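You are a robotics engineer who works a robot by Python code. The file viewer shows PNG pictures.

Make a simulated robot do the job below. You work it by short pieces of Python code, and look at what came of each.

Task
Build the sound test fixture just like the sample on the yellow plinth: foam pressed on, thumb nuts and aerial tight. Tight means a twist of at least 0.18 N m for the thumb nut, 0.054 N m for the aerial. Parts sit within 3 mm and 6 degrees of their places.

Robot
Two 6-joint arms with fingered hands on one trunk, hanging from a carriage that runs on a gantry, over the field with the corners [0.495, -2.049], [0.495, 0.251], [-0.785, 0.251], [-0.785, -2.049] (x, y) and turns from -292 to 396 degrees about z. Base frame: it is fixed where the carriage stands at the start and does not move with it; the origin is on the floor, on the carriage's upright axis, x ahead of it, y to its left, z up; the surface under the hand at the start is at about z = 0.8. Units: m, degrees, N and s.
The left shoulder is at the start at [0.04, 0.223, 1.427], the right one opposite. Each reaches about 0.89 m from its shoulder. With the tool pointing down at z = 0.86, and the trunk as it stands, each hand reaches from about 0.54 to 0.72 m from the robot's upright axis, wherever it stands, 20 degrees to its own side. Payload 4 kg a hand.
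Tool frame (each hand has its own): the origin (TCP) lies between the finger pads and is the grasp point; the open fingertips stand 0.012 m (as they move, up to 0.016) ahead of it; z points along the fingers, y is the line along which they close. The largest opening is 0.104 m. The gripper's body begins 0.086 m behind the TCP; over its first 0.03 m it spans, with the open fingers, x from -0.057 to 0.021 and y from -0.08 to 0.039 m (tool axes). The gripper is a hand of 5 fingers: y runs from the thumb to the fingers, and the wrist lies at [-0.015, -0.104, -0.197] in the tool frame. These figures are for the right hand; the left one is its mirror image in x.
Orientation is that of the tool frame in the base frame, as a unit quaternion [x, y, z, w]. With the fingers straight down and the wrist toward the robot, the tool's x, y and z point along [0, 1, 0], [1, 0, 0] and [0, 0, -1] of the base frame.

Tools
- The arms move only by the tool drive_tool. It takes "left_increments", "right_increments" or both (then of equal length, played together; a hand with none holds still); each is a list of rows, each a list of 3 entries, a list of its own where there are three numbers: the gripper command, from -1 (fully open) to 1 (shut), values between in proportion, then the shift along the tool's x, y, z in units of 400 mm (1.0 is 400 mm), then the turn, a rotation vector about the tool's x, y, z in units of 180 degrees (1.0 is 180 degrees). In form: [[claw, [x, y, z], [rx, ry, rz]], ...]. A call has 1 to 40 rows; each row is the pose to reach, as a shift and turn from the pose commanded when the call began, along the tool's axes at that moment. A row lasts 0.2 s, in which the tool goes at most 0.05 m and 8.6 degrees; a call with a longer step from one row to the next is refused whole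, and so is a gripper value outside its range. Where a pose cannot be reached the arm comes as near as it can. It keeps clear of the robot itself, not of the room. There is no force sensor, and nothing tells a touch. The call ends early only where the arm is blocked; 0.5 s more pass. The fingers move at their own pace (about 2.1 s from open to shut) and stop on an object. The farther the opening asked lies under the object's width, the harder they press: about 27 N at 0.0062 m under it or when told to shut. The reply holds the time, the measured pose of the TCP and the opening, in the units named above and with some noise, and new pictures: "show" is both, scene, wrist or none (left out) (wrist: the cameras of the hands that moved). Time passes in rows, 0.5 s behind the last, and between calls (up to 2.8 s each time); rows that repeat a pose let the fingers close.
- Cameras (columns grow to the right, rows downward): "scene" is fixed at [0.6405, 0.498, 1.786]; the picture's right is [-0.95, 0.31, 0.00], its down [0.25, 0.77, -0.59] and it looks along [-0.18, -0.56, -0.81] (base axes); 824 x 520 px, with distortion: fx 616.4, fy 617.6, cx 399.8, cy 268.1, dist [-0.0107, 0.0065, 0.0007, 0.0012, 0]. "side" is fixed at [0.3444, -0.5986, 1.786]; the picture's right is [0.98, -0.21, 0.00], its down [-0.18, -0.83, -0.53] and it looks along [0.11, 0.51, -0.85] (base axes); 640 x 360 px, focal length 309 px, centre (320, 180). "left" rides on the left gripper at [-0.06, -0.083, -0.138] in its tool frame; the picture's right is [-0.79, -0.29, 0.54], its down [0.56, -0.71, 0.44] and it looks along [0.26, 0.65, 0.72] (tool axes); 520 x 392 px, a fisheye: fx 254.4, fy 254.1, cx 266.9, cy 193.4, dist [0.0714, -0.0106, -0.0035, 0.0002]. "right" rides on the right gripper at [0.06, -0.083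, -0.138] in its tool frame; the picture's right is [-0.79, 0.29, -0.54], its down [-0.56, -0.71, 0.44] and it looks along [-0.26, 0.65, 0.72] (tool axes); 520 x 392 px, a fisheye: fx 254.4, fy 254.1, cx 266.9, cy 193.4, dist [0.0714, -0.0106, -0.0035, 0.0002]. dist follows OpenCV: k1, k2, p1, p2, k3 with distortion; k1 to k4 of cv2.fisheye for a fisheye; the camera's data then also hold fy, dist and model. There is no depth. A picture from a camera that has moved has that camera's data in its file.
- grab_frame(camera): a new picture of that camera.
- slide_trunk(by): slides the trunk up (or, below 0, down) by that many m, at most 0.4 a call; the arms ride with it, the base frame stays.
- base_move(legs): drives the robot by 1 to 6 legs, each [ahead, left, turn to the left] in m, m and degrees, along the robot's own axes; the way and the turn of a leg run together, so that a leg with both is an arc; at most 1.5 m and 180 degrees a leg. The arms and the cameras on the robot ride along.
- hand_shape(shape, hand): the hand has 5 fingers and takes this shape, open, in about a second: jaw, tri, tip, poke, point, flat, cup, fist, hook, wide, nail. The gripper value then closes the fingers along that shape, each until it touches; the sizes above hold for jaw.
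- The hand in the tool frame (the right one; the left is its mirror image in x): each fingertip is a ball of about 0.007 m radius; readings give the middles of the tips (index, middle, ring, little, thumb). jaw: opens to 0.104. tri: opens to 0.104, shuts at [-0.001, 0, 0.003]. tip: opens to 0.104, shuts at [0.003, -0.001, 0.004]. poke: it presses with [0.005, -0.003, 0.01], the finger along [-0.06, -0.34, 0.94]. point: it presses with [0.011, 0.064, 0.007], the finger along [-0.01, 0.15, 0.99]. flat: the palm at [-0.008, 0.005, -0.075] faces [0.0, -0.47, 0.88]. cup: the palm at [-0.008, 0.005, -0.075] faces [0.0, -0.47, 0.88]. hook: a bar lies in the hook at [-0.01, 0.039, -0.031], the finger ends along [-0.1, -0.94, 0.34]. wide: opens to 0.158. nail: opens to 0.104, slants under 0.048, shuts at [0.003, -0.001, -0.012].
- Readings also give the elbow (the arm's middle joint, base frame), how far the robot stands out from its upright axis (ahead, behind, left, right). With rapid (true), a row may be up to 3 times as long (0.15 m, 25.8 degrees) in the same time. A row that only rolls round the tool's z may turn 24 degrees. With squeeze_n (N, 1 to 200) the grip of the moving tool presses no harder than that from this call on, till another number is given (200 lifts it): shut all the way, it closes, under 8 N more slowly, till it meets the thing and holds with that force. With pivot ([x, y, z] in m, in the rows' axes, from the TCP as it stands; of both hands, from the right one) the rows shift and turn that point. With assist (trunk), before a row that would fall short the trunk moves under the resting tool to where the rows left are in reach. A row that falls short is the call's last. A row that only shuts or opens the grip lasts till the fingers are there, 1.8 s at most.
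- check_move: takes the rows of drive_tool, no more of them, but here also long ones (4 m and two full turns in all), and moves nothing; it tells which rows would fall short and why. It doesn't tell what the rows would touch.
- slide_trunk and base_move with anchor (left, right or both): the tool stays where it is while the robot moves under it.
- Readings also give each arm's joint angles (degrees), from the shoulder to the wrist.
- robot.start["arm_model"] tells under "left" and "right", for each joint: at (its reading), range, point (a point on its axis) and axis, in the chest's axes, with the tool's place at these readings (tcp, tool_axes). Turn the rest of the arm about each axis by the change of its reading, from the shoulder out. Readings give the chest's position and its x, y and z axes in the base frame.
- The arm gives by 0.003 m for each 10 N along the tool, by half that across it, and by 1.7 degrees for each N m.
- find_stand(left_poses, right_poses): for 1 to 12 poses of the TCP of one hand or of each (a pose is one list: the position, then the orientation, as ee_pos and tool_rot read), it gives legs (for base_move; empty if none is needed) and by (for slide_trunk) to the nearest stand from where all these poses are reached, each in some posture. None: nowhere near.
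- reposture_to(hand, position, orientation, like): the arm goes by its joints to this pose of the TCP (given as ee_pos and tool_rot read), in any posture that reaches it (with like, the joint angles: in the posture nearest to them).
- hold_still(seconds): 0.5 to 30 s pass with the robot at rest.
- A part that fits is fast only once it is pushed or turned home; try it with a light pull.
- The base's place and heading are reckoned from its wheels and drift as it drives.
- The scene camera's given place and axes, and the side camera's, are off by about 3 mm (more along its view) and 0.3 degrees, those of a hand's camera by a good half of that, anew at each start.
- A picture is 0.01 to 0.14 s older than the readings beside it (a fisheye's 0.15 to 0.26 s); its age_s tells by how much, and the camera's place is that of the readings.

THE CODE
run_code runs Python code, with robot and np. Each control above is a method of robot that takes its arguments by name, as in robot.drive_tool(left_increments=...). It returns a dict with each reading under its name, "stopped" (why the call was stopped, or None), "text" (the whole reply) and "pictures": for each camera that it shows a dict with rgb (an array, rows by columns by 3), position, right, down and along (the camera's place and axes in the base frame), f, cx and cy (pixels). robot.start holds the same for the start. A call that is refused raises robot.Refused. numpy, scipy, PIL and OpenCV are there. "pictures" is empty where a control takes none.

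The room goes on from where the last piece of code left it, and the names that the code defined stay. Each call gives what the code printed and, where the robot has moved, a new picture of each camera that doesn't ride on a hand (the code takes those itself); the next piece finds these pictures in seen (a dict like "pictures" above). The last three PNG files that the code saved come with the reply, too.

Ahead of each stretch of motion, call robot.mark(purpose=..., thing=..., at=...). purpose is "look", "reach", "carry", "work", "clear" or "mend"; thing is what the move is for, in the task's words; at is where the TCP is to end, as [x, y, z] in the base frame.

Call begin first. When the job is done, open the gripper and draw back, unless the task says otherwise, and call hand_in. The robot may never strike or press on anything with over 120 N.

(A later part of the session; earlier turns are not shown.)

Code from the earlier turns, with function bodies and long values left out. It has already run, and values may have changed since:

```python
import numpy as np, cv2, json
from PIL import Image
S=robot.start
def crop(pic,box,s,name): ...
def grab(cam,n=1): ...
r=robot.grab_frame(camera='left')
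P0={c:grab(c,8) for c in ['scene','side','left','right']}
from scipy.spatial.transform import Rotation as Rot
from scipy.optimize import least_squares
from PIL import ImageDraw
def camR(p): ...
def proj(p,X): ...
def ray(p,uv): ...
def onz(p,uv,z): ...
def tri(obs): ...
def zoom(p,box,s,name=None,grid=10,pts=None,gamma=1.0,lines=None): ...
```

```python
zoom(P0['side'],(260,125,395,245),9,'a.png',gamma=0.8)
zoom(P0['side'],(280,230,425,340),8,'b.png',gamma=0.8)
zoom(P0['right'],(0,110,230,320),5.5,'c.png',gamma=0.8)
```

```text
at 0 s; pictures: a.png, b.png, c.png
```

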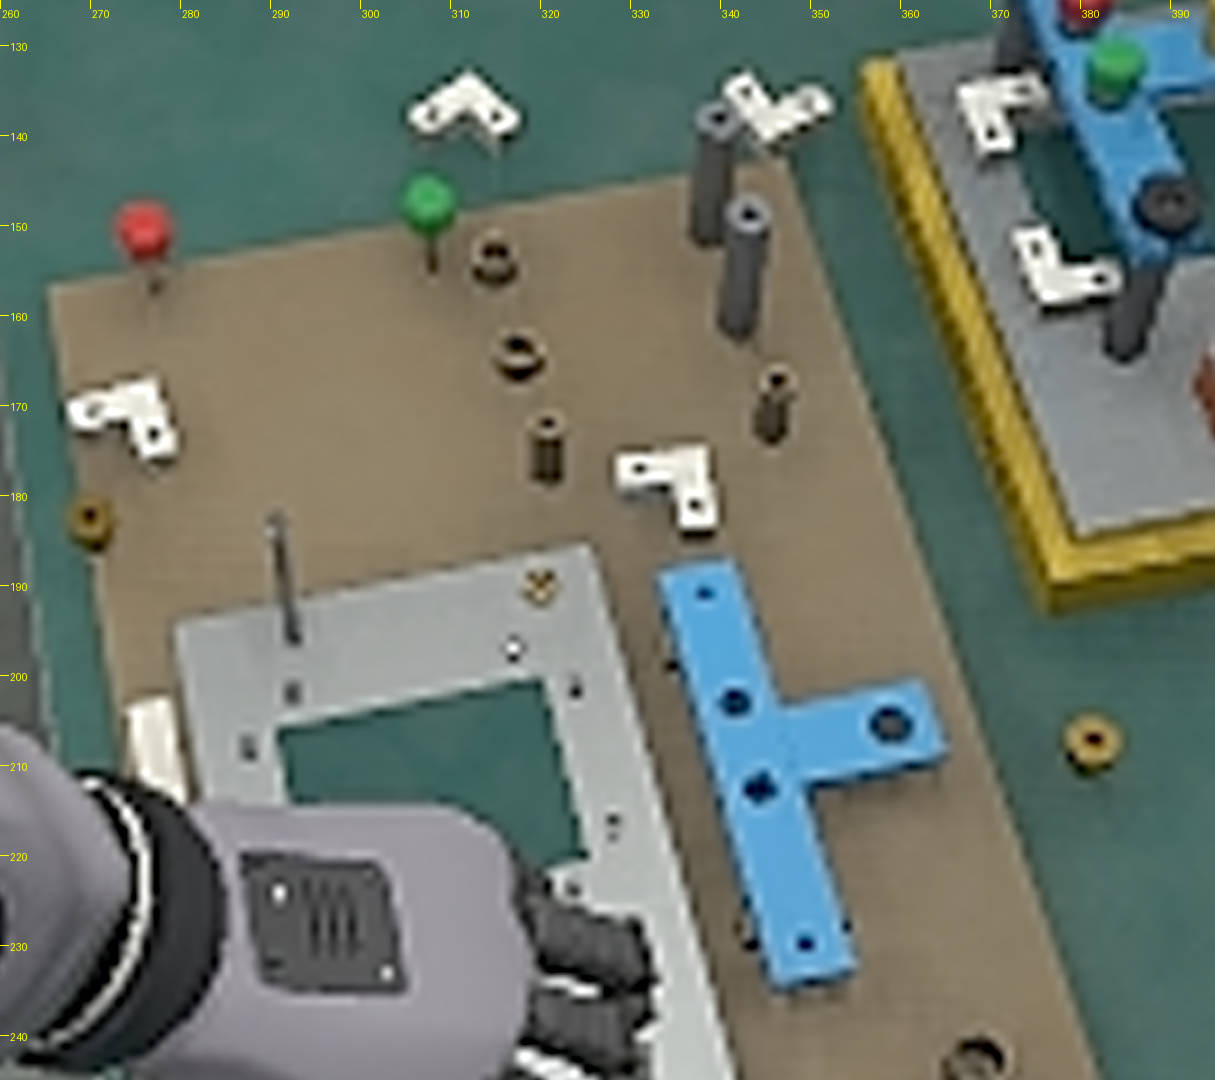

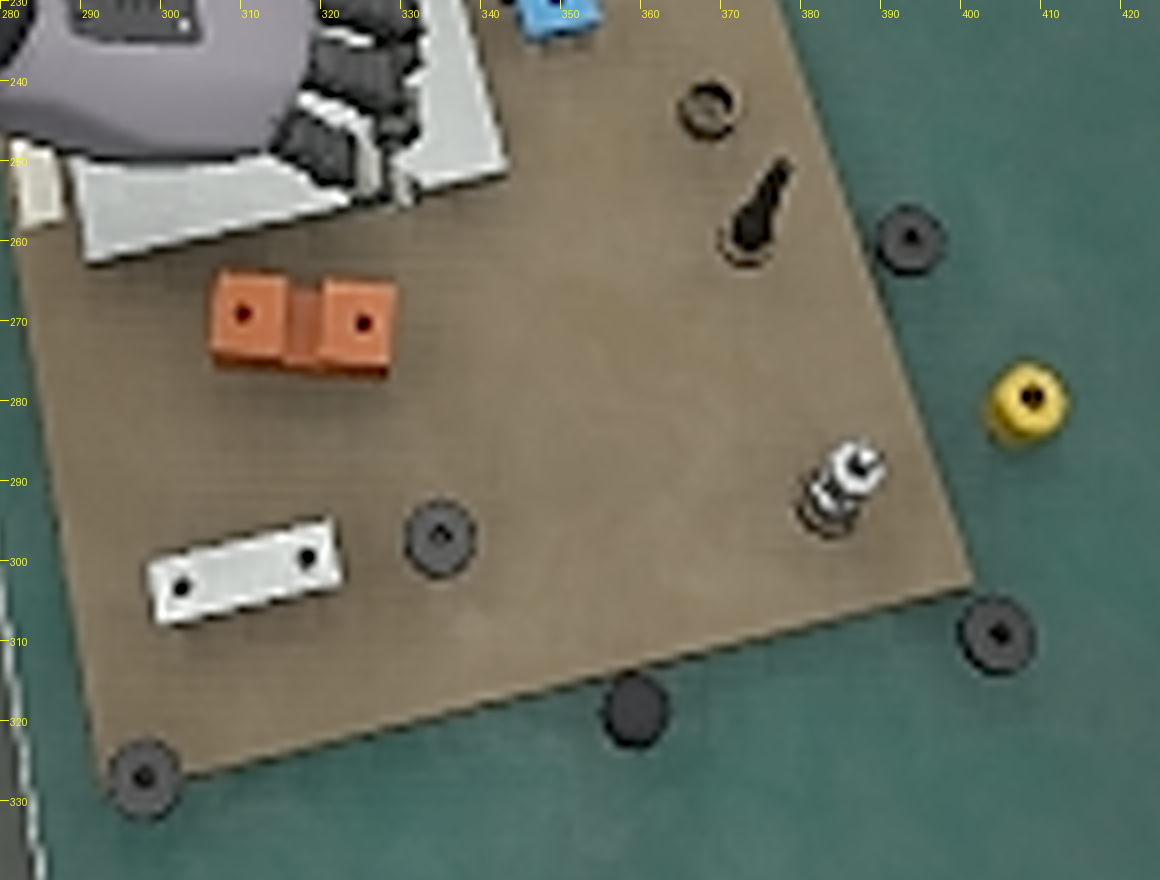

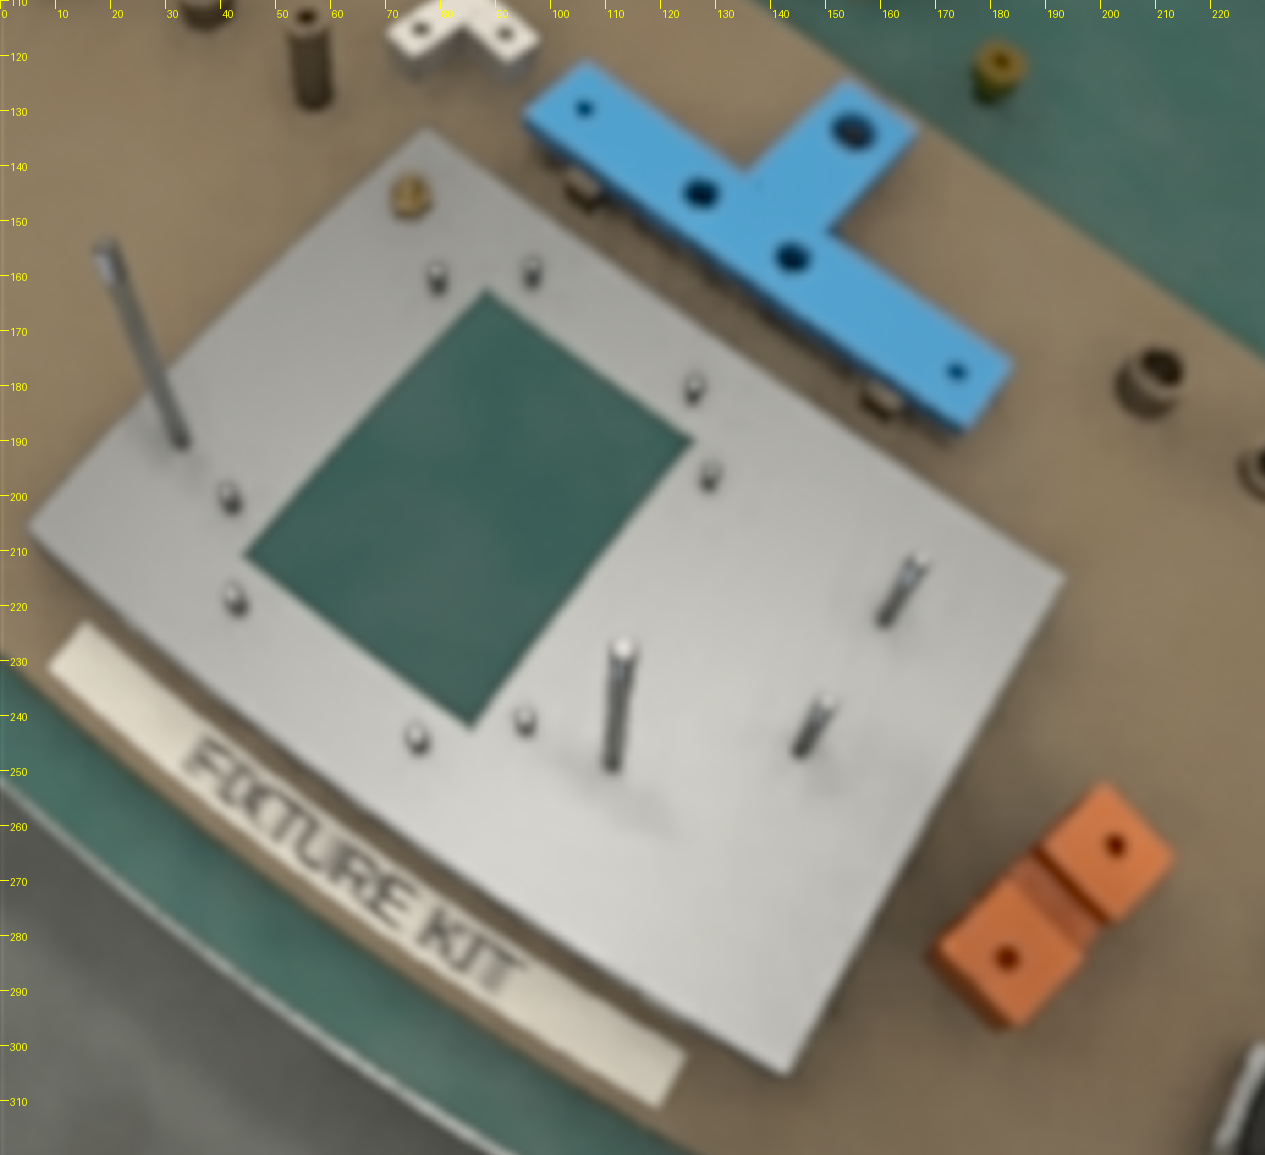

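```python
OB={}
def add(cam,box,d):
    for k,(X,Y) in d.items(): OB.setdefault(k,{})[cam]=np.array([box[0]+X/box[2],box[1]+Y/box[2]])
add('scene',(295,190,7),dict(PA=(345,209),PB=(888,70),PC=(1208,733),PD=(604,909),WA=(567,478),WB=(924,381),WC=(1025,598),WD=(654,706),BH1=(274,398),BH2=(335,577),BH3=(372,683),BH4=(423,833),BH5=(149,673),sock=(671,812),longP=(1043,512),longM=(843,78),shF=(524,160),shN=(682,122)))
add('scene',(320,300,6),dict(L1a=(229,184),L1b=(309,228),L1c=(222,269),L2a=(982,211),L2b=(1076,241),L2c=(1008,297),L3a=(72,940),L3b=(178,953),L3c=(141,858),L4a=(590,861),L4b=(694,855),L4c=(649,951),sp1=(162,397),sp2=(214,562),bush1=(1031,76),green=(655,494),red=(1072,408),tube1=(120,294),tube2=(436,201),bdC=(1215,490)))
add('scene',(235,130,7),dict(nut1=(181,287),nut2=(215,641),nut3=(836,280),nut4=(1149,73),yel=(98,407),clF=(993,246),clN=(1134,211),crF=(944,425),crN=(1098,421),mic=(328,208),aer=(398,420),foam=(608,180),bdA=(199,333)))
add('scene',(230,125,3.3),dict(bush2=(148,556)))
add('side',(260,125,9),dict(L1a=(695,504),L1b=(639,468),L1c=(707,446),L2a=(154,434),L2b=(92,411),L2c=(157,378),L3a=(811,103),L3b=(746,92),L3c=(768,141),L4a=(497,116),L4b=(433,116),L4c=(469,72),sp1=(749,213),sp2=(718,117),bush1=(90,516),bush2=(1094,739),green=(428,197),red=(144,222),BH1=(805,943),BH2=(760,788),BH3=(735,702),BH4=(705,593),BH5=(889,724),PC=(174,623),PD=(588,543),WC=(277,730),WD=(544,678),tube1=(777,379),tube2=(548,423),bdC=(48,287),sock=(541,580),longP=(276,518)))
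add('side',(280,230,8),dict(PA=(508,171),PB=(86,263),crF=(363,322),crN=(243,313),clF=(307,557),clN=(181,586),nut1=(1000,633),nut2=(912,236),nut3=(441,534),nut4=(144,776),yel=(1033,396),mic=(861,462),aer=(784,162),foam=(636,708),bdA=(972,585)))
add('right',(0,110,5.5),dict(PA=(1066,576),PB=(786,1076),PC=(26,525),PD=(427,127),WA=(695,440),WB=(472,731),WC=(242,553),WD=(487,288),BH1=(957,372),BH2=(792,257),BH3=(701,192),BH4=(584,108),BH5=(853,131),crF=(1115,845),crN=(1007,958),bush2=(1001,60),L1a=(505,34),L1b=(421,28),tube2=(307,16),sock=(409,187),longP=(104,245),longM=(624,648),shF=(921,559),shN=(828,701)))
add('right',(60,0,7),dict(sp1=(111,383),tube1=(239,598),L1c=(178,738)))
for k,o in OB.items():
    if len(o)>1:
        X,e=tri([(P0[c],uv) for c,uv in o.items()]); print(k,X,e)
```

```text
PA [ 0.4878 -0.3024  0.837 ] [[2.5, 0.8], [0.7, 0.2], [1.6, -1.0]]
PB [ 0.3206 -0.3033  0.8394] [[2.9, 0.1], [1.2, 0.0], [1.6, -0.7]]
PC [ 0.3204 -0.0579  0.839 ] [[2.2, -0.2], [0.9, 0.8], [-0.3, -1.8]]
PD [ 0.4865 -0.0564  0.8371] [[2.8, 0.2], [1.0, 0.9], [0.1, -1.8]]
WA [ 0.4568 -0.1908  0.8367] [[1.8, 0.7], [2.2, -0.8]]
WB [ 0.3526 -0.1915  0.8386] [[1.6, 0.3], [2.0, -1.1]]
WC [ 0.3516 -0.1123  0.841 ] [[2.1, -0.1], [0.8, 0.6], [0.2, -1.4]]
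WD [ 0.4557 -0.1112  0.8383] [[2.6, 0.2], [0.8, 0.6], [0.6, -1.6]]
BH1 [ 0.5246 -0.2387  0.8412] [[2.9, 0.8], [0.8, 0.5], [1.4, -1.6]]
BH2 [ 0.5246 -0.1751  0.8408] [[3.0, 0.7], [0.8, 0.6], [1.2, -1.6]]
BH3 [ 0.5244 -0.1387  0.8412] [[3.0, 0.6], [0.8, 0.7], [1.0, -1.8]]
BH4 [ 0.5246 -0.09    0.8407] [[2.9, 0.6], [0.7, 0.8], [0.9, -1.9]]
BH5 [ 0.5795 -0.1601  0.8407] [[3.1, 0.9], [0.9, 0.7], [1.1, -1.6]]
sock [ 0.4629 -0.0734  0.846 ] [[2.7, 0.3], [0.8, 0.8], [0.6, -1.9]]
longP [ 0.365  -0.0763  0.9312] [[2.7, -0.0], [0.9, 1.0], [0.2, -2.5]]
longM [ 0.3662 -0.2263  0.9313] [[1.8, 0.5], [2.9, -1.3]]
shF [ 0.4444 -0.2656  0.8821] [[2.0, 1.1], [2.9, -1.1]]
shN [ 0.3985 -0.2656  0.8823] [[1.9, 0.8], [2.8, -1.2]]
L1a [ 0.5319 -0.0477  0.8364] [[2.9, 0.5], [0.8, 0.9], [0.5, -2.0]]
L1b [ 0.514  -0.0263  0.8367] [[2.8, 0.4], [0.8, 0.9], [0.4, -1.9]]
L1c [ 0.5425 -0.0213  0.8362] [[2.5, 0.6], [0.5, 0.8], [0.7, -1.9]]
L2a [0.3267 0.0313 0.8419] [[2.2, -0.3], [1.1, 0.1]]
L2b [0.3038 0.0485 0.8406] [[2.4, -0.4], [1.1, 0.2]]
L2c [0.331  0.0592 0.8408] [[1.8, -0.3], [0.8, 0.1]]
L3a [0.6352 0.152  0.829 ] [[1.8, -0.1], [0.7, -0.0]]
L3b [0.6092 0.1642 0.8289] [[2.2, -0.1], [0.9, -0.0]]
L3c [0.6118 0.1361 0.8278] [[2.1, -0.1], [0.8, -0.0]]
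L4a [0.4984 0.1745 0.8284] [[2.3, -0.2], [0.9, 0.1]]
L4b [0.4712 0.1813 0.8273] [[2.5, -0.2], [1.0, 0.1]]
L4c [0.4916 0.202  0.8282] [[2.4, -0.2], [0.9, 0.1]]
sp1 [0.5742 0.0446 0.8971] [[2.9, 0.8], [0.8, 1.0], [0.6, -2.0]]
sp2 [0.5749 0.0951 0.9025] [[2.4, -0.1], [1.0, 0.0]]
bush1 [ 0.2964 -0.0046  0.8463] [[2.1, -0.3], [1.1, 0.1]]
green [0.4547 0.1007 0.8751] [[2.5, -0.2], [1.1, 0.1]]
red [0.3383 0.1124 0.8755] [[2.4, -0.4], [1.1, 0.2]]
tube1 [ 0.5739 -0.0102  0.8583] [[2.9, 0.7], [0.7, 0.9], [0.6, -1.9]]
tube2 [ 0.4796 -0.0113  0.8586] [[2.8, 0.3], [0.8, 0.9], [0.4, -2.0]]
bdC [0.293  0.1269 0.8239] [[2.5, -0.4], [1.1, 0.2]]
nut1 [ 0.6222 -0.5042  0.827 ] [[2.0, 0.2], [1.5, 0.0]]
nut2 [ 0.6399 -0.3586  0.8274] [[2.0, 0.2], [1.3, -0.0]]
nut3 [ 0.4309 -0.4301  0.8408] [[2.0, -0.0], [1.5, 0.0]]
nut4 [ 0.3112 -0.4861  0.8424] [[2.0, -0.2], [1.6, 0.1]]
yel [ 0.655  -0.4324  0.8562] [[2.2, 0.3], [1.5, -0.0]]
clF [ 0.3814 -0.4277  0.8422] [[1.9, -0.1], [1.4, 0.1]]
clN [ 0.3353 -0.4279  0.843 ] [[2.1, -0.2], [1.6, 0.1]]
crF [ 0.418  -0.3512  0.8493] [[2.9, 0.8], [0.8, 0.2], [2.1, -1.2]]
crN [ 0.3745 -0.3382  0.8503] [[2.8, 0.6], [0.9, 0.1], [2.0, -1.1]]
mic [ 0.5755 -0.4484  0.8975] [[2.5, 0.2], [1.9, -0.0]]
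aer [ 0.5769 -0.3443  0.9138] [[1.9, 0.1], [1.2, -0.0]]
foam [ 0.4854 -0.5009  0.8343] [[2.1, 0.1], [1.6, 0.0]]
bdA [ 0.6198 -0.4862  0.8234] [[2.4, 0.3], [1.8, -0.0]]
bush2 [ 0.6572 -0.1769  0.8287] [[2.6, 1.0], [0.7, 0.5], [0.9, -1.2]]
at 0 s; pictures: none, as the robot has not moved
```

```python
def corr(p,d):
    q=dict(p); R=camR(p); Rn=Rot.from_rotvec(d[3:6]).as_matrix()@R
    q['right'],q['down'],q['along']=Rn; q['position']=np.array(p['position'])+R.T@d[:3]; return q
keys=[k for k,o in OB.items() if len(o)>1]
X0=np.array([tri([(P0[c],uv) for c,uv in OB[k].items()])[0] for k in keys])
cams=['scene','side','right']
lev=[['PA','PB','PC','PD','WA','WB','WC','WD'],['BH1','BH2','BH3','BH4','BH5'],['L1a','L1b','L1c','L2a','L2b','L2c'],['L3a','L3b','L3c','L4a','L4b','L4c'],['nut1','nut2'],['nut3','nut4'],['sp1','sp2'],['bdA','bdC'],['crF','crN'],['tube1','tube2'],['longP','longM']]
def res(x):
    C={c:corr(P0[c],x[6*i:6*i+6]) for i,c in enumerate(cams)}; X=x[18:].reshape(-1,3); r=[]
    for c in cams:
        ii=[i for i,k in enumerate(keys) if c in OB[k]]
        r+=list(((proj(C[c],X[ii])-np.array([OB[keys[i]][c] for i in ii]))/0.3).ravel())
    for i,c in enumerate(cams):
        s=1 if c!='right' else 0.6
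        r+=list(x[6*i:6*i+3]/(np.array([.003,.003,.005])*s))+list(x[6*i+3:6*i+6]/(np.radians(.3)*s))
    for L in lev:
        z=X[[keys.index(k) for k in L],2]; r+=list((z-z.mean())/0.0003)
    return np.array(r)
sol=least_squares(res,np.r_[np.zeros(18),X0.ravel()],loss='soft_l1',x_scale=0.001)
print(sol.cost,len(sol.fun)); CC={c:sol.x[6*i:6*i+6] for i,c in enumerate(cams)}
for c in cams: print(c,CC[c][:3]*1000,np.degrees(CC[c][3:]))
W={k:sol.x[18+3*i:21+3*i] for i,k in enumerate(keys)}
C0={c:corr(P0[c],CC[c]) for c in cams}
for k in keys: print(k,W[k],[np.round(proj(C0[c],W[k])[0]-uv,1).tolist() for c,uv in OB[k].items()])
```

```text
19.98247726058684 309
scene [ 1.813   1.5611 -0.528 ] [ 0.2879 -0.1842 -0.1338]
side [1.0687 0.2574 3.3672] [ 0.2105 -0.0926 -0.022 ]
right [ 0.9227  0.0841 -0.7383] [ 0.0285  0.0868 -0.0562]
PA [ 0.488  -0.3016  0.8298] [[-0.2, -0.3], [-0.2, -0.3], [-0.1, 0.0]]
PB [ 0.3194 -0.3027  0.8297] [[0.4, -0.6], [0.2, -0.2], [0.0, -0.1]]
PC [ 0.3196 -0.0542  0.8298] [[-0.0, -0.1], [-0.2, 0.1], [-0.0, -0.1]]
PD [ 0.4874 -0.0537  0.8298] [[-0.1, -0.2], [0.2, 0.0], [-0.3, -0.1]]
WA [ 0.456  -0.1875  0.83  ] [[-0.2, 0.2], [-0.0, 0.2]]
WB [ 0.3509 -0.1881  0.8299] [[-0.1, 0.1], [-0.0, 0.1]]
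WC [ 0.3513 -0.1087  0.83  ] [[-0.4, 0.6], [-0.1, -0.0], [-0.0, 0.3]]
WD [ 0.4564 -0.1085  0.8299] [[-0.2, 0.0], [-0.0, -0.1], [-0.1, 0.1]]
BH1 [ 0.5254 -0.2377  0.8334] [[0.0, -0.0], [0.0, 0.0], [0.0, -0.0]]
BH2 [ 0.5255 -0.1735  0.8334] [[0.1, -0.0], [0.0, -0.1], [0.1, -0.0]]
BH3 [ 0.5254 -0.1368  0.8334] [[0.1, 0.1], [0.1, 0.0], [0.1, 0.0]]
BH4 [ 0.5255 -0.0877  0.8334] [[0.1, 0.0], [-0.1, 0.1], [0.1, -0.1]]
BH5 [ 0.5808 -0.1587  0.8334] [[0.1, 0.1], [0.2, 0.0], [0.1, 0.0]]
sock [ 0.4635 -0.0705  0.8382] [[0.0, 0.0], [-0.0, -0.0], [0.1, -0.0]]
longP [ 0.3648 -0.073   0.9238] [[0.1, -0.1], [-0.1, 0.1], [0.1, -0.2]]
longM [ 0.3649 -0.2234  0.924 ] [[-0.2, 0.1], [-0.1, 0.1]]
shF [ 0.4432 -0.2631  0.8762] [[0.0, 0.0], [0.0, -0.0]]
shN [ 0.3971 -0.2632  0.8753] [[0.0, 0.0], [0.0, -0.0]]
L1a [ 0.533  -0.0453  0.8292] [[0.1, -0.0], [0.1, 0.1], [-0.0, -0.2]]
L1b [ 0.5151 -0.0235  0.8293] [[-0.0, 0.0], [0.1, 0.0], [-0.1, 0.0]]
L1c [ 0.5433 -0.0185  0.8293] [[-0.1, 0.0], [-0.3, -0.0], [0.1, 0.0]]
L2a [0.325  0.0343 0.8293] [[-0.0, 0.1], [-0.0, 0.2]]
L2b [0.3025 0.0521 0.8292] [[0.0, -0.1], [0.1, -0.1]]
L2c [0.3291 0.0628 0.8292] [[-0.1, 0.0], [-0.4, -0.1]]
L3a [0.6359 0.1545 0.8163] [[-0.1, 0.0], [-0.2, 0.2]]
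L3b [0.6101 0.1668 0.8163] [[0.0, 0.0], [-0.0, 0.1]]
L3c [0.6125 0.1388 0.8163] [[-0.0, -0.0], [-0.1, -0.1]]
L4a [0.4985 0.1779 0.8163] [[0.0, 0.0], [0.0, 0.0]]
L4b [0.4714 0.1851 0.8163] [[0.0, -0.1], [0.1, -0.2]]
L4c [0.4918 0.2057 0.8163] [[0.0, -0.0], [0.1, -0.0]]
sp1 [0.5754 0.0472 0.8915] [[0.1, -0.0], [0.1, -0.0], [0.0, -0.0]]
sp2 [0.5754 0.0972 0.8915] [[0.0, 0.0], [0.1, 0.1]]
bush1 [ 0.2945 -0.0013  0.8347] [[-0.1, 0.0], [-0.1, -0.0]]
green [0.4546 0.1036 0.864 ] [[0.1, -0.0], [0.2, 0.0]]
red [0.3372 0.116  0.8642] [[0.0, -0.0], [0.0, 0.0]]
tube1 [ 0.5752 -0.0077  0.8517] [[0.0, 0.1], [0.0, 0.0], [0.0, 0.0]]
tube2 [ 0.4804 -0.0082  0.8517] [[0.0, -0.1], [0.1, -0.0], [-0.0, -0.0]]
bdC [0.2917 0.131  0.812 ] [[0.0, -0.0], [0.1, -0.0]]
nut1 [ 0.6216 -0.505   0.8161] [[-0.1, -0.1], [-0.1, -0.1]]
nut2 [ 0.6398 -0.3589  0.8161] [[-0.1, 0.1], [-0.1, 0.1]]
nut3 [ 0.4293 -0.4299  0.8291] [[-0.0, -0.1], [-0.1, -0.1]]
nut4 [ 0.3084 -0.4863  0.8292] [[0.0, 0.1], [0.1, 0.1]]
yel [ 0.6548 -0.4329  0.8458] [[0.0, 0.0], [0.0, -0.0]]
clF [ 0.3794 -0.4274  0.8301] [[-0.1, 0.0], [-0.1, -0.0]]
clN [ 0.333  -0.4275  0.8305] [[0.1, -0.0], [0.1, 0.0]]
crF [ 0.4178 -0.3512  0.84  ] [[0.1, 0.0], [-0.1, 0.0], [0.1, -0.1]]
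crN [ 0.3739 -0.3383  0.84  ] [[0.1, 0.0], [-0.1, 0.1], [0.0, -0.1]]
mic [ 0.5751 -0.4488  0.8873] [[0.2, 0.0], [0.4, -0.0]]
aer [ 0.5761 -0.344   0.9038] [[-0.2, -0.0], [-0.3, 0.0]]
foam [ 0.484  -0.5015  0.8224] [[0.0, 0.0], [0.0, -0.0]]
bdA [ 0.6195 -0.4871  0.8121] [[0.2, 0.0], [0.2, 0.0]]
bush2 [ 0.6583 -0.1756  0.8223] [[-0.2, -0.1], [-0.1, -0.2], [-0.2, 0.2]]
at 0 s; pictures: none, as the robot has not moved
```

```python
C0['left']=P0['left']
OB2={}
def add2(cam,box,d):
    for k,(X,Y) in d.items(): OB2.setdefault(k,{})[cam]=np.array([box[0]+X/box[2],box[1]+Y/box[2]])
add2('scene',(165,310,6.5),dict(nM=(516,174),nP=(640,749),nF=(219,223),nN=(402,172),g=(560,388),r=(591,529),y=(317,504),aer=(188,900),PA=(76,236),PB=(704,59),PC=(922,916),PD=(206,1146),LBa=(713,450),LCa=(766,672),LDa=(236,835),LDb=(335,889),LAa=(200,603)))
add2('side',(345,100,10),dict(nM=(452,479),nP=(318,157),nF=(677,614),nN=(550,636),g=(397,320),r=(365,241),y=(539,249),aer=(568,118),PA=(803,760),PB=(352,850),PC=(150,310),LBa=(305,529),LCa=(259,408),LAa=(632,469)))
add2('left',(395,10,7),dict(nP=(486,433),nF=(705,130),g=(733,222),r=(637,297),y=(493,134),aer=(152,270),PC=(568,922),LBa=(838,555),LCa=(687,678),LDa=(309,426),LDb=(313,496),LAa=(459,323)))
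add2('right',(60,0,7),dict(nM=(689,157),nF=(879,289),nN=(800,327),PB=(712,616),PC=(128,230),LBa=(453,338),LCa=(317,247)))
SW={}
for k,o in OB2.items():
    if len(o)>1:
        X,e=tri([(C0[c],uv) for c,uv in o.items()]); SW[k]=X; print(k,X,e)
def hcat(ims,name):
    Wd=sum(i.width for i in ims); H=max(i.height for i in ims); o=Image.new('RGB',(Wd,H)); x=0
    for i in ims: o.paste(i,(x,0)); x+=i.width
    o.save(name)
P1={c:grab(c,30) for c in ['scene','side','left','right']}
hcat([zoom(P1['scene'],(270,150,310,230),12,gamma=0.7),zoom(P1['right'],(220,165,310,245),10,gamma=0.7)],'a.png')
hcat([zoom(P1['scene'],(185,320,245,385),12,gamma=0.6),zoom(P1['right'],(150,30,200,75),14,gamma=0.6)],'b.png')
hcat([zoom(P1['scene'],(415,370,445,405),14,gamma=0.6),zoom(P1['scene'],(308,145,338,170),14,gamma=0.5),zoom(P1['scene'],(478,302,504,330),14,gamma=0.6)],'c.png')
```

```text
nM [ 0.717  -0.0232  0.9492] [[-0.2, -0.4], [-0.0, -0.6], [0.0, 0.9]]
nP [0.7187 0.1271 0.9477] [[-1.3, 0.4], [0.0, -0.3], [1.5, 0.9]]
nF [ 0.7961 -0.0622  0.9001] [[-1.0, 0.6], [-0.0, -0.6], [1.0, 0.2], [0.2, 0.6]]
nN [ 0.7487 -0.0625  0.9014] [[-0.2, -0.2], [-0.1, -0.6], [0.2, 0.8]]
g [0.7184 0.0409 0.956 ] [[-1.1, 0.7], [0.1, -0.3], [1.6, 0.6]]
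r [0.7183 0.0775 0.9559] [[-1.2, 0.8], [-0.1, -0.2], [1.4, 0.3]]
y [0.7742 0.0558 0.9621] [[-0.9, 0.9], [0.0, -0.2], [1.3, 0.1]]
aer [0.817  0.129  0.9447] [[-1.0, 0.7], [0.2, -0.5], [1.8, 0.7]]
PA [ 0.8408 -0.1036  0.8493] [[-0.5, -0.1], [-0.3, 0.0]]
PB [ 0.6718 -0.1034  0.8515] [[-0.5, -0.3], [-0.1, -0.6], [0.1, 1.0]]
PC [0.6718 0.1474 0.8508] [[-0.7, 1.2], [-0.1, -0.2], [1.6, 0.7], [0.6, -0.2]]
LBa [0.693  0.0223 0.8671] [[-0.5, 1.4], [-0.0, -0.4], [1.4, -0.2], [0.4, 0.5]]
LCa [0.6936 0.0827 0.8662] [[-1.0, 1.2], [-0.2, -0.8], [1.6, 0.1], [0.6, 0.9]]
LDa [0.819  0.0861 0.8715] [[-0.3, 1.5], [1.0, -0.6]]
LDb [0.7987 0.1061 0.8716] [[-0.2, 1.2], [0.9, -0.5]]
LAa [0.8208 0.0218 0.8667] [[-0.8, 1.1], [0.1, -0.2], [1.3, 0.0]]
at 0 s; pictures: a.png, b.png, c.png
```

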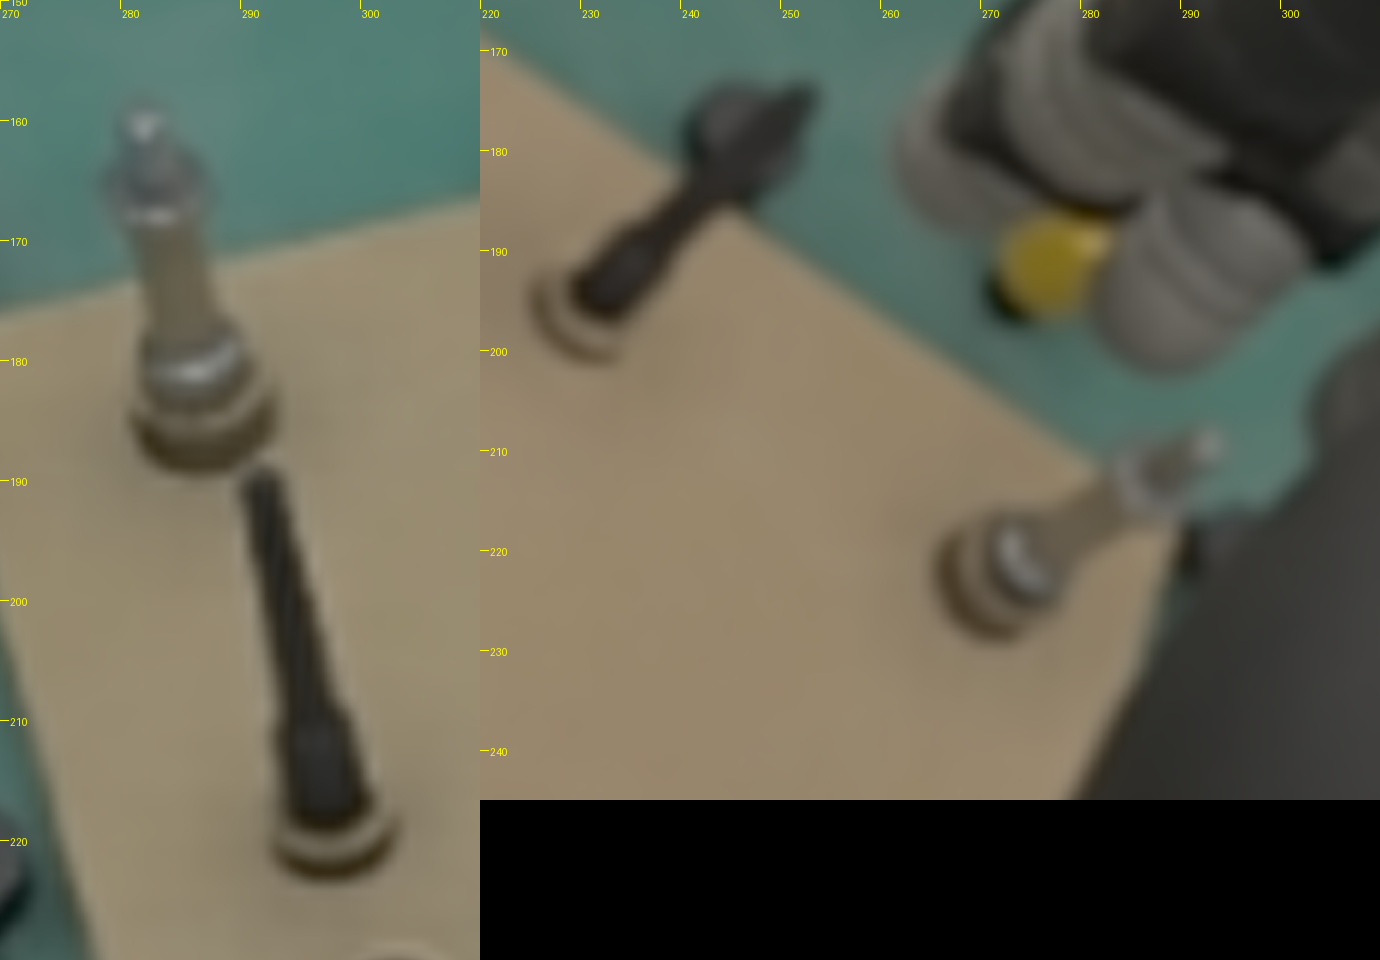

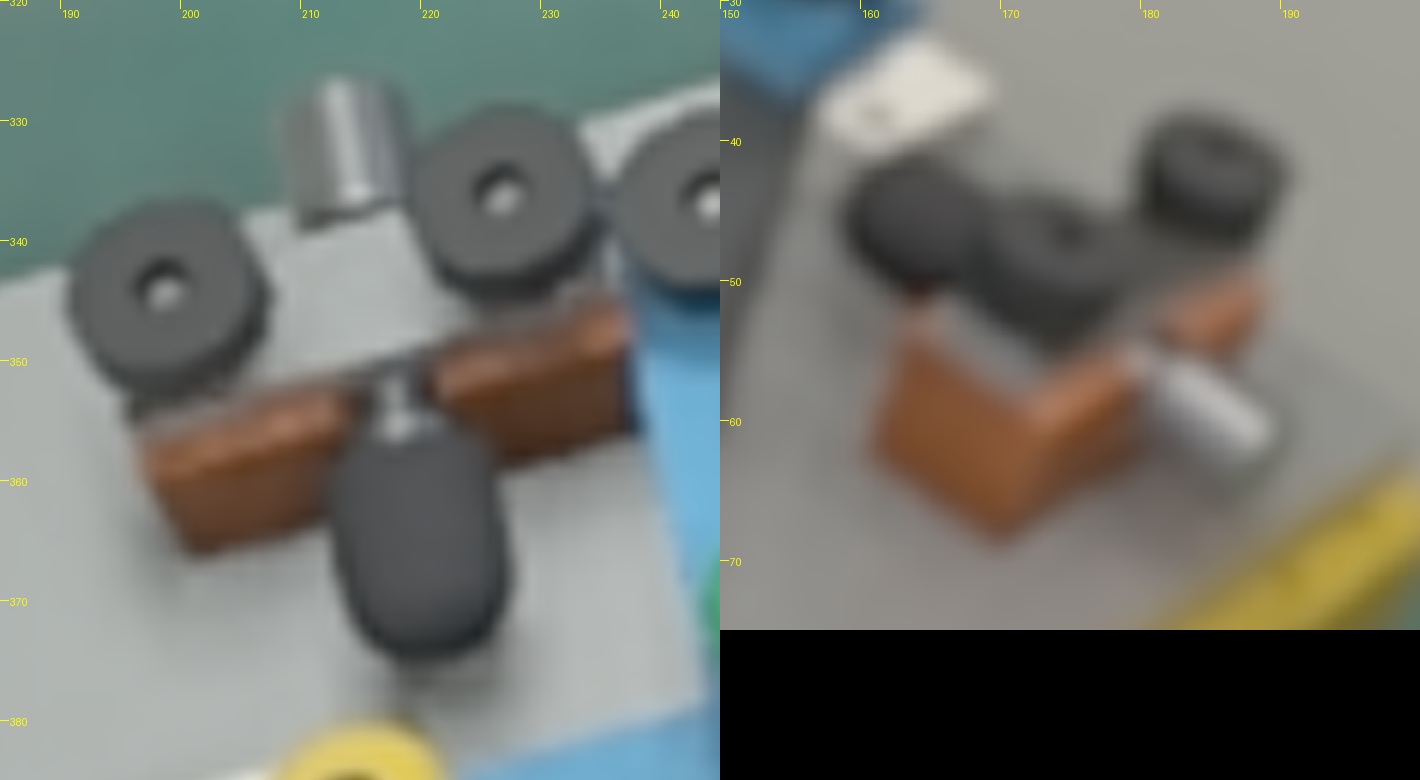

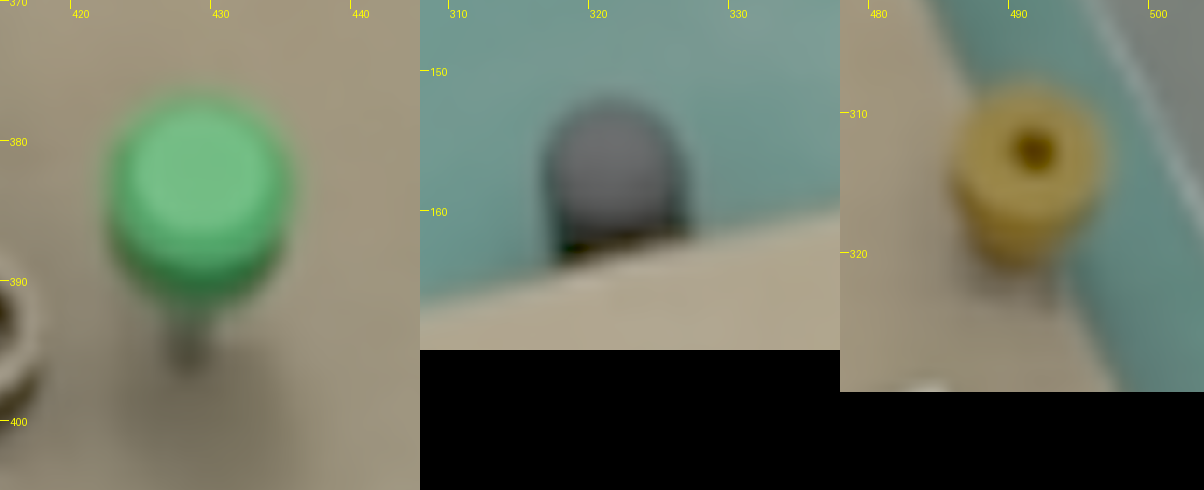

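```python
AM=S['arm_model']; JI=[0,1,3,4,5,6]
def _rod(a,t):
    K=np.array([[0,-a[2],a[1]],[a[2],0,-a[0]],[-a[1],a[0],0]]); return np.eye(3)+np.sin(t)*K+(1-np.cos(t))*K@K
KM={}
for h in AM:
    m=AM[h]; ax=np.array(m['axis'])[JI]; ax/=np.linalg.norm(ax,axis=1)[:,None]
    KM[h]=dict(at=np.array(m['at'])[JI],rng=np.array(m['range'])[JI],pt=np.array(m['point'])[JI],ax=ax,tcp=np.array(m['tcp']),R=np.array(m['tool_axes']).T)
def fk(h,q,full=False):
    m=KM[h]; R=np.eye(3); t=np.zeros(3); A=[];Pp=[]
    for i in range(6):
        A.append(R@m['ax'][i]); Pp.append(R@m['pt'][i]+t)
        Ri=_rod(m['ax'][i],np.radians(q[i]-m['at'][i])); t=t+R@(m['pt'][i]-Ri@m['pt'][i]); R=R@Ri
    p=R@m['tcp']+t; Rt=R@m['R']
    if full: return p,Rt,np.array(A),np.array(Pp)
    return p,Rt
def ik(h,p,R,q0,it=40):
    q=np.array(q0,float); m=KM[h]
    for i in range(it):
        pc,Rc,A,Pp=fk(h,q,True)
        e=np.r_[p-pc,0.3*Rot.from_matrix(R@Rc.T).as_rotvec()]
        if np.linalg.norm(e)<2e-5: break
        J=np.vstack([np.cross(A,pc-Pp).T,0.3*A.T])
        dq=np.degrees(J.T@np.linalg.solve(J@J.T+1e-5*np.eye(6),e)); mx=np.abs(dq).max()
        if mx>20: dq*=20/mx
        q=np.clip(q+dq,m['rng'][:,0],m['rng'][:,1])
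    return q,np.linalg.norm(e)
RD=np.array([[0,1,0],[1,0,0],[0,0,-1.]])
def Rz(d): return Rot.from_euler('z',d,degrees=True).as_matrix()
def Ry(d): return Rot.from_euler('y',d,degrees=True).as_matrix()
def Rx(d): return Rot.from_euler('x',d,degrees=True).as_matrix()
def down(yaw): return Rz(yaw)@RD
def yawrange(h,p,chest,head=0,step=10):
    pl=Rz(-head)@(np.array(p)-chest); best=None
    for y0 in ([0,30,60,-30] if h=='right' else [0,-30,-60,30]):
        q,e=ik(h,pl,down(y0),KM[h]['at'],80)
        if e<1e-3: best=(y0,q); break
    if best is None: return None
    out=[]
    for sg in (-1,1):
        y,q=best
        while abs(y)<300:
            q2,e=ik(h,pl,down(y+sg*step),q)
            if e>1e-3 or np.abs(q2-q).max()>45: break
            y+=sg*step; q=q2
        out.append(y+head)
    return out
for dz in (0.1,0,-0.1,-0.2):
    print('dz',dz)
    for y in (0.1,-0.1,-0.25,-0.45):
        print(' y',y,[ (x,yawrange('right',[x,y,0.86],np.array([0,0,1.427+dz]))) for x in (0.3,0.4,0.5,0.6,0.7)])
```

```text
dz 0.1
 y 0.1 [(0.3, None), (0.4, None), (0.5, None), (0.6, None), (0.7, None)]
 y -0.1 [(0.3, [20, 180]), (0.4, [-30, 140]), (0.5, [-60, 80]), (0.6, None), (0.7, None)]
 y -0.25 [(0.3, [-160, 170]), (0.4, [-160, 150]), (0.5, [-90, 70]), (0.6, [-20, 10]), (0.7, None)]
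 y -0.45 [(0.3, [-180, 150]), (0.4, [-140, 70]), (0.5, [-80, 20]), (0.6, None), (0.7, None)]
dz 0
 y 0.1 [(0.3, None), (0.4, None), (0.5, None), (0.6, None), (0.7, None)]
 y -0.1 [(0.3, [50, 120]), (0.4, [30, 140]), (0.5, [10, 130]), (0.6, [-60, 70]), (0.7, None)]
 y -0.25 [(0.3, [-140, 120]), (0.4, [-150, 130]), (0.5, [-140, 130]), (0.6, [-80, 60]), (0.7, None)]
 y -0.45 [(0.3, [-140, 140]), (0.4, [-180, 150]), (0.5, [-130, 70]), (0.6, [-80, 20]), (0.7, None)]
dz -0.1
 y 0.1 [(0.3, None), (0.4, None), (0.5, None), (0.6, None), (0.7, None)]
 y -0.1 [(0.3, None), (0.4, [50, 90]), (0.5, [30, 110]), (0.6, [0, 100]), (0.7, [-40, 50])]
 y -0.25 [(0.3, [-20, 110]), (0.4, [-120, 100]), (0.5, [-120, 110]), (0.6, [-110, 100]), (0.7, [-60, 40])]
 y -0.45 [(0.3, [60, 130]), (0.4, [-120, 110]), (0.5, [-170, 110]), (0.6, [-110, 50]), (0.7, [-40, -10])]
dz -0.2
 y 0.1 [(0.3, None), (0.4, None), (0.5, None), (0.6, None), (0.7, None)]
 y -0.1 [(0.3, None), (0.4, None), (0.5, [40, 80]), (0.6, [20, 130]), (0.7, [-60, 70])]
 y -0.25 [(0.3, None), (0.4, [-20, 90]), (0.5, [-100, 80]), (0.6, [-140, 120]), (0.7, [-80, 60])]
 y -0.45 [(0.3, None), (0.4, [50, 100]), (0.5, [-100, 90]), (0.6, [-130, 70]), (0.7, [-70, 20])]
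at 0 s; pictures: none, as the robot has not moved
```

```python
import time
def bfk(h,Q):
    m=KM[h]; n=len(Q); R=np.tile(np.eye(3),(n,1,1)); t=np.zeros((n,3)); A=np.zeros((n,6,3)); Pp=np.zeros((n,6,3))
    for i in range(6):
        a=m['ax'][i]; A[:,i]=R@a; Pp[:,i]=R@m['pt'][i]+t
        K=np.array([[0,-a[2],a[1]],[a[2],0,-a[0]],[-a[1],a[0],0]]); th=np.radians(Q[:,i]-m['at'][i])[:,None,None]
        Ri=np.eye(3)+np.sin(th)*K+(1-np.cos(th))*(K@K)
        t=t+np.einsum('nij,nj->ni',R,m['pt'][i]-Ri@m['pt'][i]); R=R@Ri
    return R@m['tcp']+t,R@m['R'],A,Pp
def bik(h,P,R,Q0,it=30,marg=2):
    Q=np.array(Q0,float).copy(); m=KM[h]; act=np.arange(len(Q)); E=np.zeros(len(Q))
    for i in range(it):
        pc,Rc,A,Pp=bfk(h,Q[act])
        e=np.c_[P[act]-pc,0.3*Rot.from_matrix(R[act]@Rc.transpose(0,2,1)).as_rotvec()]
        E[act]=np.linalg.norm(e,axis=1); k=E[act]>5e-5
        if not k.any(): break
        J=np.concatenate([np.cross(A,pc[:,None]-Pp),0.3*A],2).transpose(0,2,1)[k]; e=e[k]; act=act[k]
        dq=np.degrees(np.einsum('nji,nj->ni',J,np.linalg.solve(J@J.transpose(0,2,1)+1e-5*np.eye(6),e[...,None])[...,0]))
        mx=np.abs(dq).max(1,keepdims=True); dq*=np.minimum(1,20/np.maximum(mx,1e-9))
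        Q[act]=np.clip(Q[act]+dq,m['rng'][:,0]+marg,m['rng'][:,1]-marg)
    return Q,E
t0=time.time()
xs=np.arange(0.1,0.76,0.05); ys=np.arange(0.05,-0.86,-0.05); zs=np.array([-0.72,-0.67,-0.62,-0.57,-0.52,-0.47,-0.42]); yaws=np.arange(-180,181,15)
G=np.array(np.meshgrid(xs,ys,zs,yaws,indexing='ij')).reshape(4,-1).T
RR=np.array([down(y) for y in yaws])[np.searchsorted(yaws,G[:,3])]
Q0=np.tile([25,25,92,25,-80,0.],(len(G),1)); Q0[:,5]=np.clip(-G[:,3]*0.5,-100,100)
Q,E=bik('right',G[:,:3],RR,Q0,40)
print(time.time()-t0)
OK=(E<2e-4).reshape(len(xs),len(ys),len(zs),len(yaws)); QQ=Q.reshape(OK.shape+(6,))
for iz in (1,3,5):
    print('z rel',zs[iz]); print('      '+''.join('%10.2f'%x for x in xs[1::1]))
    for iy,y in enumerate(ys):
        s=''
        for ix in range(1,len(xs)):
            o=yaws[OK[ix,iy,iz]]
            s+='%10s'%('-' if len(o)==0 else '%d:%d%s'%(o.min(),o.max(),'' if len(o)==(o.max()-o.min())/15+1 else '*'))
        print('%6.2f'%y+s)
print(np.array([robot.grab_frame(camera='right')['pictures']['right']['position'] for i in range(6)]))
```

```text
-
 -0.05     90:90    75:105    60:135    60:150    45:165    45:135    30:105      0:75    -15:45         -         -         -         -
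 -0.10  -15:150*    30:150    30:165    30:180    15:180     0:135   -30:105    -60:75    -30:45         -         -         -         -
 -0.15   -30:165   -30:165   -30:165 -150:165* -150:180* -135:150*   -90:105    -75:75    -45:45         -         -         -         -
 -0.20 -165:165* -150:165* -150:165*  -150:165  -150:165  -150:150  -105:105    -75:75    -45:45         -         -         -         -
 -0.25  -165:165  -165:165  -165:165  -150:165  -150:165  -150:135   -120:90    -90:75    -60:45       0:0         -         -         -
 -0.30  -165:165  -165:165  -165:165  -165:165  -165:165  -150:120   -120:90    -90:60    -60:30         -         -         -         -
 -0.35  -165:165  -165:165  -165:165  -165:150  -165:150  -150:105   -120:75    -90:45    -60:30         -         -         -         -
 -0.40  -165:165  -165:165  -165:150  -165:150  -165:150   -150:90   -105:60    -90:30    -45:15         -         -         -         -
 -0.45 -165:150*  -165:150  -165:150  -180:150   -165:90   -135:60   -105:45    -75:15   -30:-15         -         -         -         -
 -0.50 -165:150*  -180:150  -180:135   -180:90   -150:60   -120:45    -90:15     -60:0         -         -         -         -         -
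 -0.55 -180:135*  -180:120   -180:60   -165:45   -135:30   -105:15     -90:0         -         -         -         -         -         -
 -0.60  -180:45*   -180:45   -165:30   -135:15   -120:15     -90:0   -60:-30         -         -         -         -         -         -
 -0.65  -165:15*    -150:0    -135:0    -120:0  -105:-15   -60:-30         -         -         -         -         -         -         -
 -0.70  -150:-15  -135:-15  -120:-30   -90:-30         -         -         -         -         -         -         -         -         -
 -0.75  -120:-45  -105:-45         -         -         -         -         -         -         -         -         -         -         -
 -0.80         -         -         -         -         -         -         -         -         -         -         -         -         -
 -0.85         -         -         -         -         -         -         -         -         -         -         -         -         -
z rel -0.57
            0.15      0.20      0.25      0.30      0.35      0.40      0.45      0.50      0.55      0.60      0.65      0.70      0.75
  0.05         -         -         -         -         -         -         -         -         -         -         -         -         -
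  0.00         -         -         -         -         -         -   105:120    75:120     60:90     45:60         -         -         -
 -0.05         -         -         -         -    90:120    75:150    60:165    45:120     30:90     15:60    -15:30         -         -
 -0.10    75:105    75:120    60:120    60:120    45:120    45:135    30:180    15:120      0:90    -30:75    -30:30         -         -
 -0.15    30:120    30:120    30:105    30:105    15:120    15:120 -150:180* -120:135*    -90:90    -60:75    -30:45         -         -
 -0.20     0:120     0:120     0:120     0:105 -135:120* -135:120*  -150:165  -135:135   -105:90    -75:60    -45:30         -         -
 -0.25 -150:120* -135:120* -135:120* -135:120*  -135:120  -135:120  -150:150  -135:120   -105:90    -75:60    -45:30         -         -
 -0.30  -135:135  -135:120  -135:120  -135:120  -135:120  -135:120  -165:165  -135:105   -105:75    -75:60    -45:30         -         -
 -0.35  -135:135  -135:135  -135:120  -135:120  -135:120  -135:120  -165:150  -135:105   -105:75    -75:45    -45:15         -         -
 -0.40  -135:150  -135:135  -135:135  -135:120  -135:120  -150:135  -165:120   -135:75   -105:60    -75:30     -45:0         -         -
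 -0.45 -150:165*  -135:150  -135:135  -135:135  -150:120  -180:150   -165:90   -120:60   -105:45    -75:15         -         -         -
 -0.50 -150:165* -150:150*  -150:135  -150:135  -165:135  -180:105   -150:75   -120:45    -90:30     -60:0         -         -         -
 -0.55 -165:165* -165:150*  -165:150  -165:150  -180:105   -165:60   -135:45   -105:30     -75:0         -         -         -         -
 -0.60 -165:150* -180:150*  -180:135   -180:75   -165:60   -150:45   -120:30     -90:0   -60:-15         -         -         -         -
 -0.65 -180:135*  -180:75*   -180:60   -165:45   -150:30   -120:15    -105:0   -75:-15         -         -         -         -         -
 -0.70  -180:30*  -180:30*   -165:15   -150:15    -135:0    -105:0   -75:-30         -         -         -         -         -         -
 -0.75   -165:0* -150:-15*    -135:0  -120:-15  -105:-15   -75:-45         -         -         -         -         -         -         -
 -0.80 -135:-30*  -135:-30  -120:-30   -90:-45         -         -         -         -         -         -         -         -         -
 -0.85  -105:-60  -90:-60*         -         -         -         -         -         -         -         -         -         -         -
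z rel -0.47
            0.15      0.20      0.25      0.30      0.35      0.40      0.45      0.50      0.55      0.60      0.65      0.70      0.75
  0.05         -         -         -         -         -         -         -         -         -     90:90         -         -         -
  0.00         -         -         -         -         -         -         -         -    75:120     60:90     45:60     30:30         -
 -0.05         -         -         -         -         -         -    90:105    60:120    60:120     45:90     30:75      0:30         -
 -0.10         -         -         -         -     75:90     60:90     45:90    45:105    30:135    15:105    -15:75    -30:45         -
 -0.15         -     75:90     45:90     45:90     30:90     30:90     15:90    15:105 -135:135*  -90:105*    -75:75    -45:45         -
 -0.20         -    75:105     15:90     15:90     15:90      0:90    -15:90 -120:105*  -135:135   -105:90    -75:75    -45:45         -
 -0.25    90:120  -15:120*   -15:105   -15:105 -120:105*  -105:90*   -105:90  -120:105  -150:135   -105:90    -75:60    -45:30         -
 -0.30  -45:135* -120:120*  -120:120  -105:105  -105:105  -105:105  -105:105  -120:105  -150:120   -105:90    -90:60    -60:30         -
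 -0.35 -120:150* -105:135* -105:120*  -105:120  -105:105  -105:105  -105:105  -120:105  -150:105   -105:75    -90:45    -60:15         -
 -0.40 -105:165* -105:150* -105:135*  -105:120  -105:105  -105:105  -120:105  -120:105   -135:90   -105:60    -75:45    -45:15         -
 -0.45 -105:180* -105:150* -105:135* -105:120*  -105:105  -105:105  -120:105  -165:105   -135:75   -105:45    -75:30   -30:-15         -
 -0.50 -135:180* -120:165* -105:135* -105:120*  -105:105  -120:105  -135:105   -150:75   -120:60    -90:30    -75:15         -         -
 -0.55         - -135:180* -120:135* -120:120*  -120:105  -120:105   -165:90   -135:60   -120:45    -90:15   -60:-15         -         -
 -0.60         - -150:165* -135:135* -120:105*  -135:105  -180:75*   -150:60   -120:45   -105:15     -75:0         -         -         -
 -0.65   75:150* -165:150* -150:120* -150:120*   -180:60   -165:45   -135:30   -105:15     -90:0   -45:-45         -         -         -
 -0.70 -165:120* -180:120*  -165:60*  -180:45*   -165:30   -135:30   -120:15     -90:0   -60:-30         -         -         -         -
 -0.75  -180:30*  -180:30*  -180:30*  -150:15*   -135:15    -120:0  -105:-15   -60:-45         -         -         -         -         -
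 -0.80   -180:0*   -165:0*   -150:0* -135:-30*  -120:-15   -90:-30         -         -         -         -         -         -         -
 -0.85 -150:-30* -135:-30* -120:-30* -105:-30*   -90:-45         -         -         -         -         -         -         -         -
[[ 0.2783 -0.2711  1.2141]
 [ 0.2783 -0.2711  1.2141]
 [ 0.2783 -0.2711  1.2141]
 [ 0.2783 -0.2711  1.2141]
 [ 0.2783 -0.2711  1.2141]
 [ 0.2783 -0.2711  1.2141]]
at 0 s; pictures: none, as the robot has not moved
```

```python
robot.mark(purpose='reach',thing='orange microphone cradle',at=[0.396,-0.345,0.835])
r=robot.hand_shape(shape='tri',hand='right'); print(r['text'])
P2={c:grab(c,8) for c in ['scene','side','right']}
zoom(P2['right'],(130,60,520,392),3,'a.png',gamma=0.6,grid=20)
zoom(P2['scene'],(340,0,480,125),8,'b.png',gamma=0.7)
zoom(P2['side'],(250,195,350,275),10,'c.png',gamma=0.7)
```

```text
time_s: 0.9
left_ee_pos: [0.5925, 0.424, 1.0758]
left_tool_rot: [0.707, 0.707, -0.001, 0.0]
left_finger_gap: 0.1037
left_shape: jaw
left_fingertips: [[-0.0109, 0.0571, 0.0032], [0.0097, 0.0591, 0.004], [0.0301, 0.0582, -0.0007], [0.055, 0.0554, -0.0178], [-0.0001, -0.0586, 0.0015]]
left_joint angles: [25.0, 25.1, 0.0, 92.0, 24.9, -79.8, 0.9]
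left_elbow: [0.1979, 0.3705, 1.1562]
right_ee_pos: [0.3608, -0.331, 1.0749]
right_tool_rot: [0.707, 0.708, 0.0, 0.0]
right_finger_gap: 0.1037
right_shape: tri
right_fingertips: [[0.0111, 0.0583, 0.0029], [-0.0105, 0.0591, 0.0042], [-0.0257, -0.0076, -0.0504], [-0.0423, -0.0104, -0.055], [0.0002, -0.059, 0.0017]]
right_joint angles: [-20.3, 35.8, 0.0, 142.8, 18.7, -80.9, 28.2]
right_elbow: [-0.0278, -0.4251, 1.1536]
trunk travel left (down, up): [-0.6, 0.2]
robot x, y, heading: [0.0005, -0.0018, 0.3]
stands out: [0.668, 0.104, 0.487, 0.501]
chest position: [-0.0003, 0.0002, 1.4274]
chest axes: [[1.0, 0.0, 0.0], [0.0, 1.0, 0.0], [0.0, 0.0, 1.0]]
at 1 s; pictures: scene, side, a.png, b.png, c.png
```

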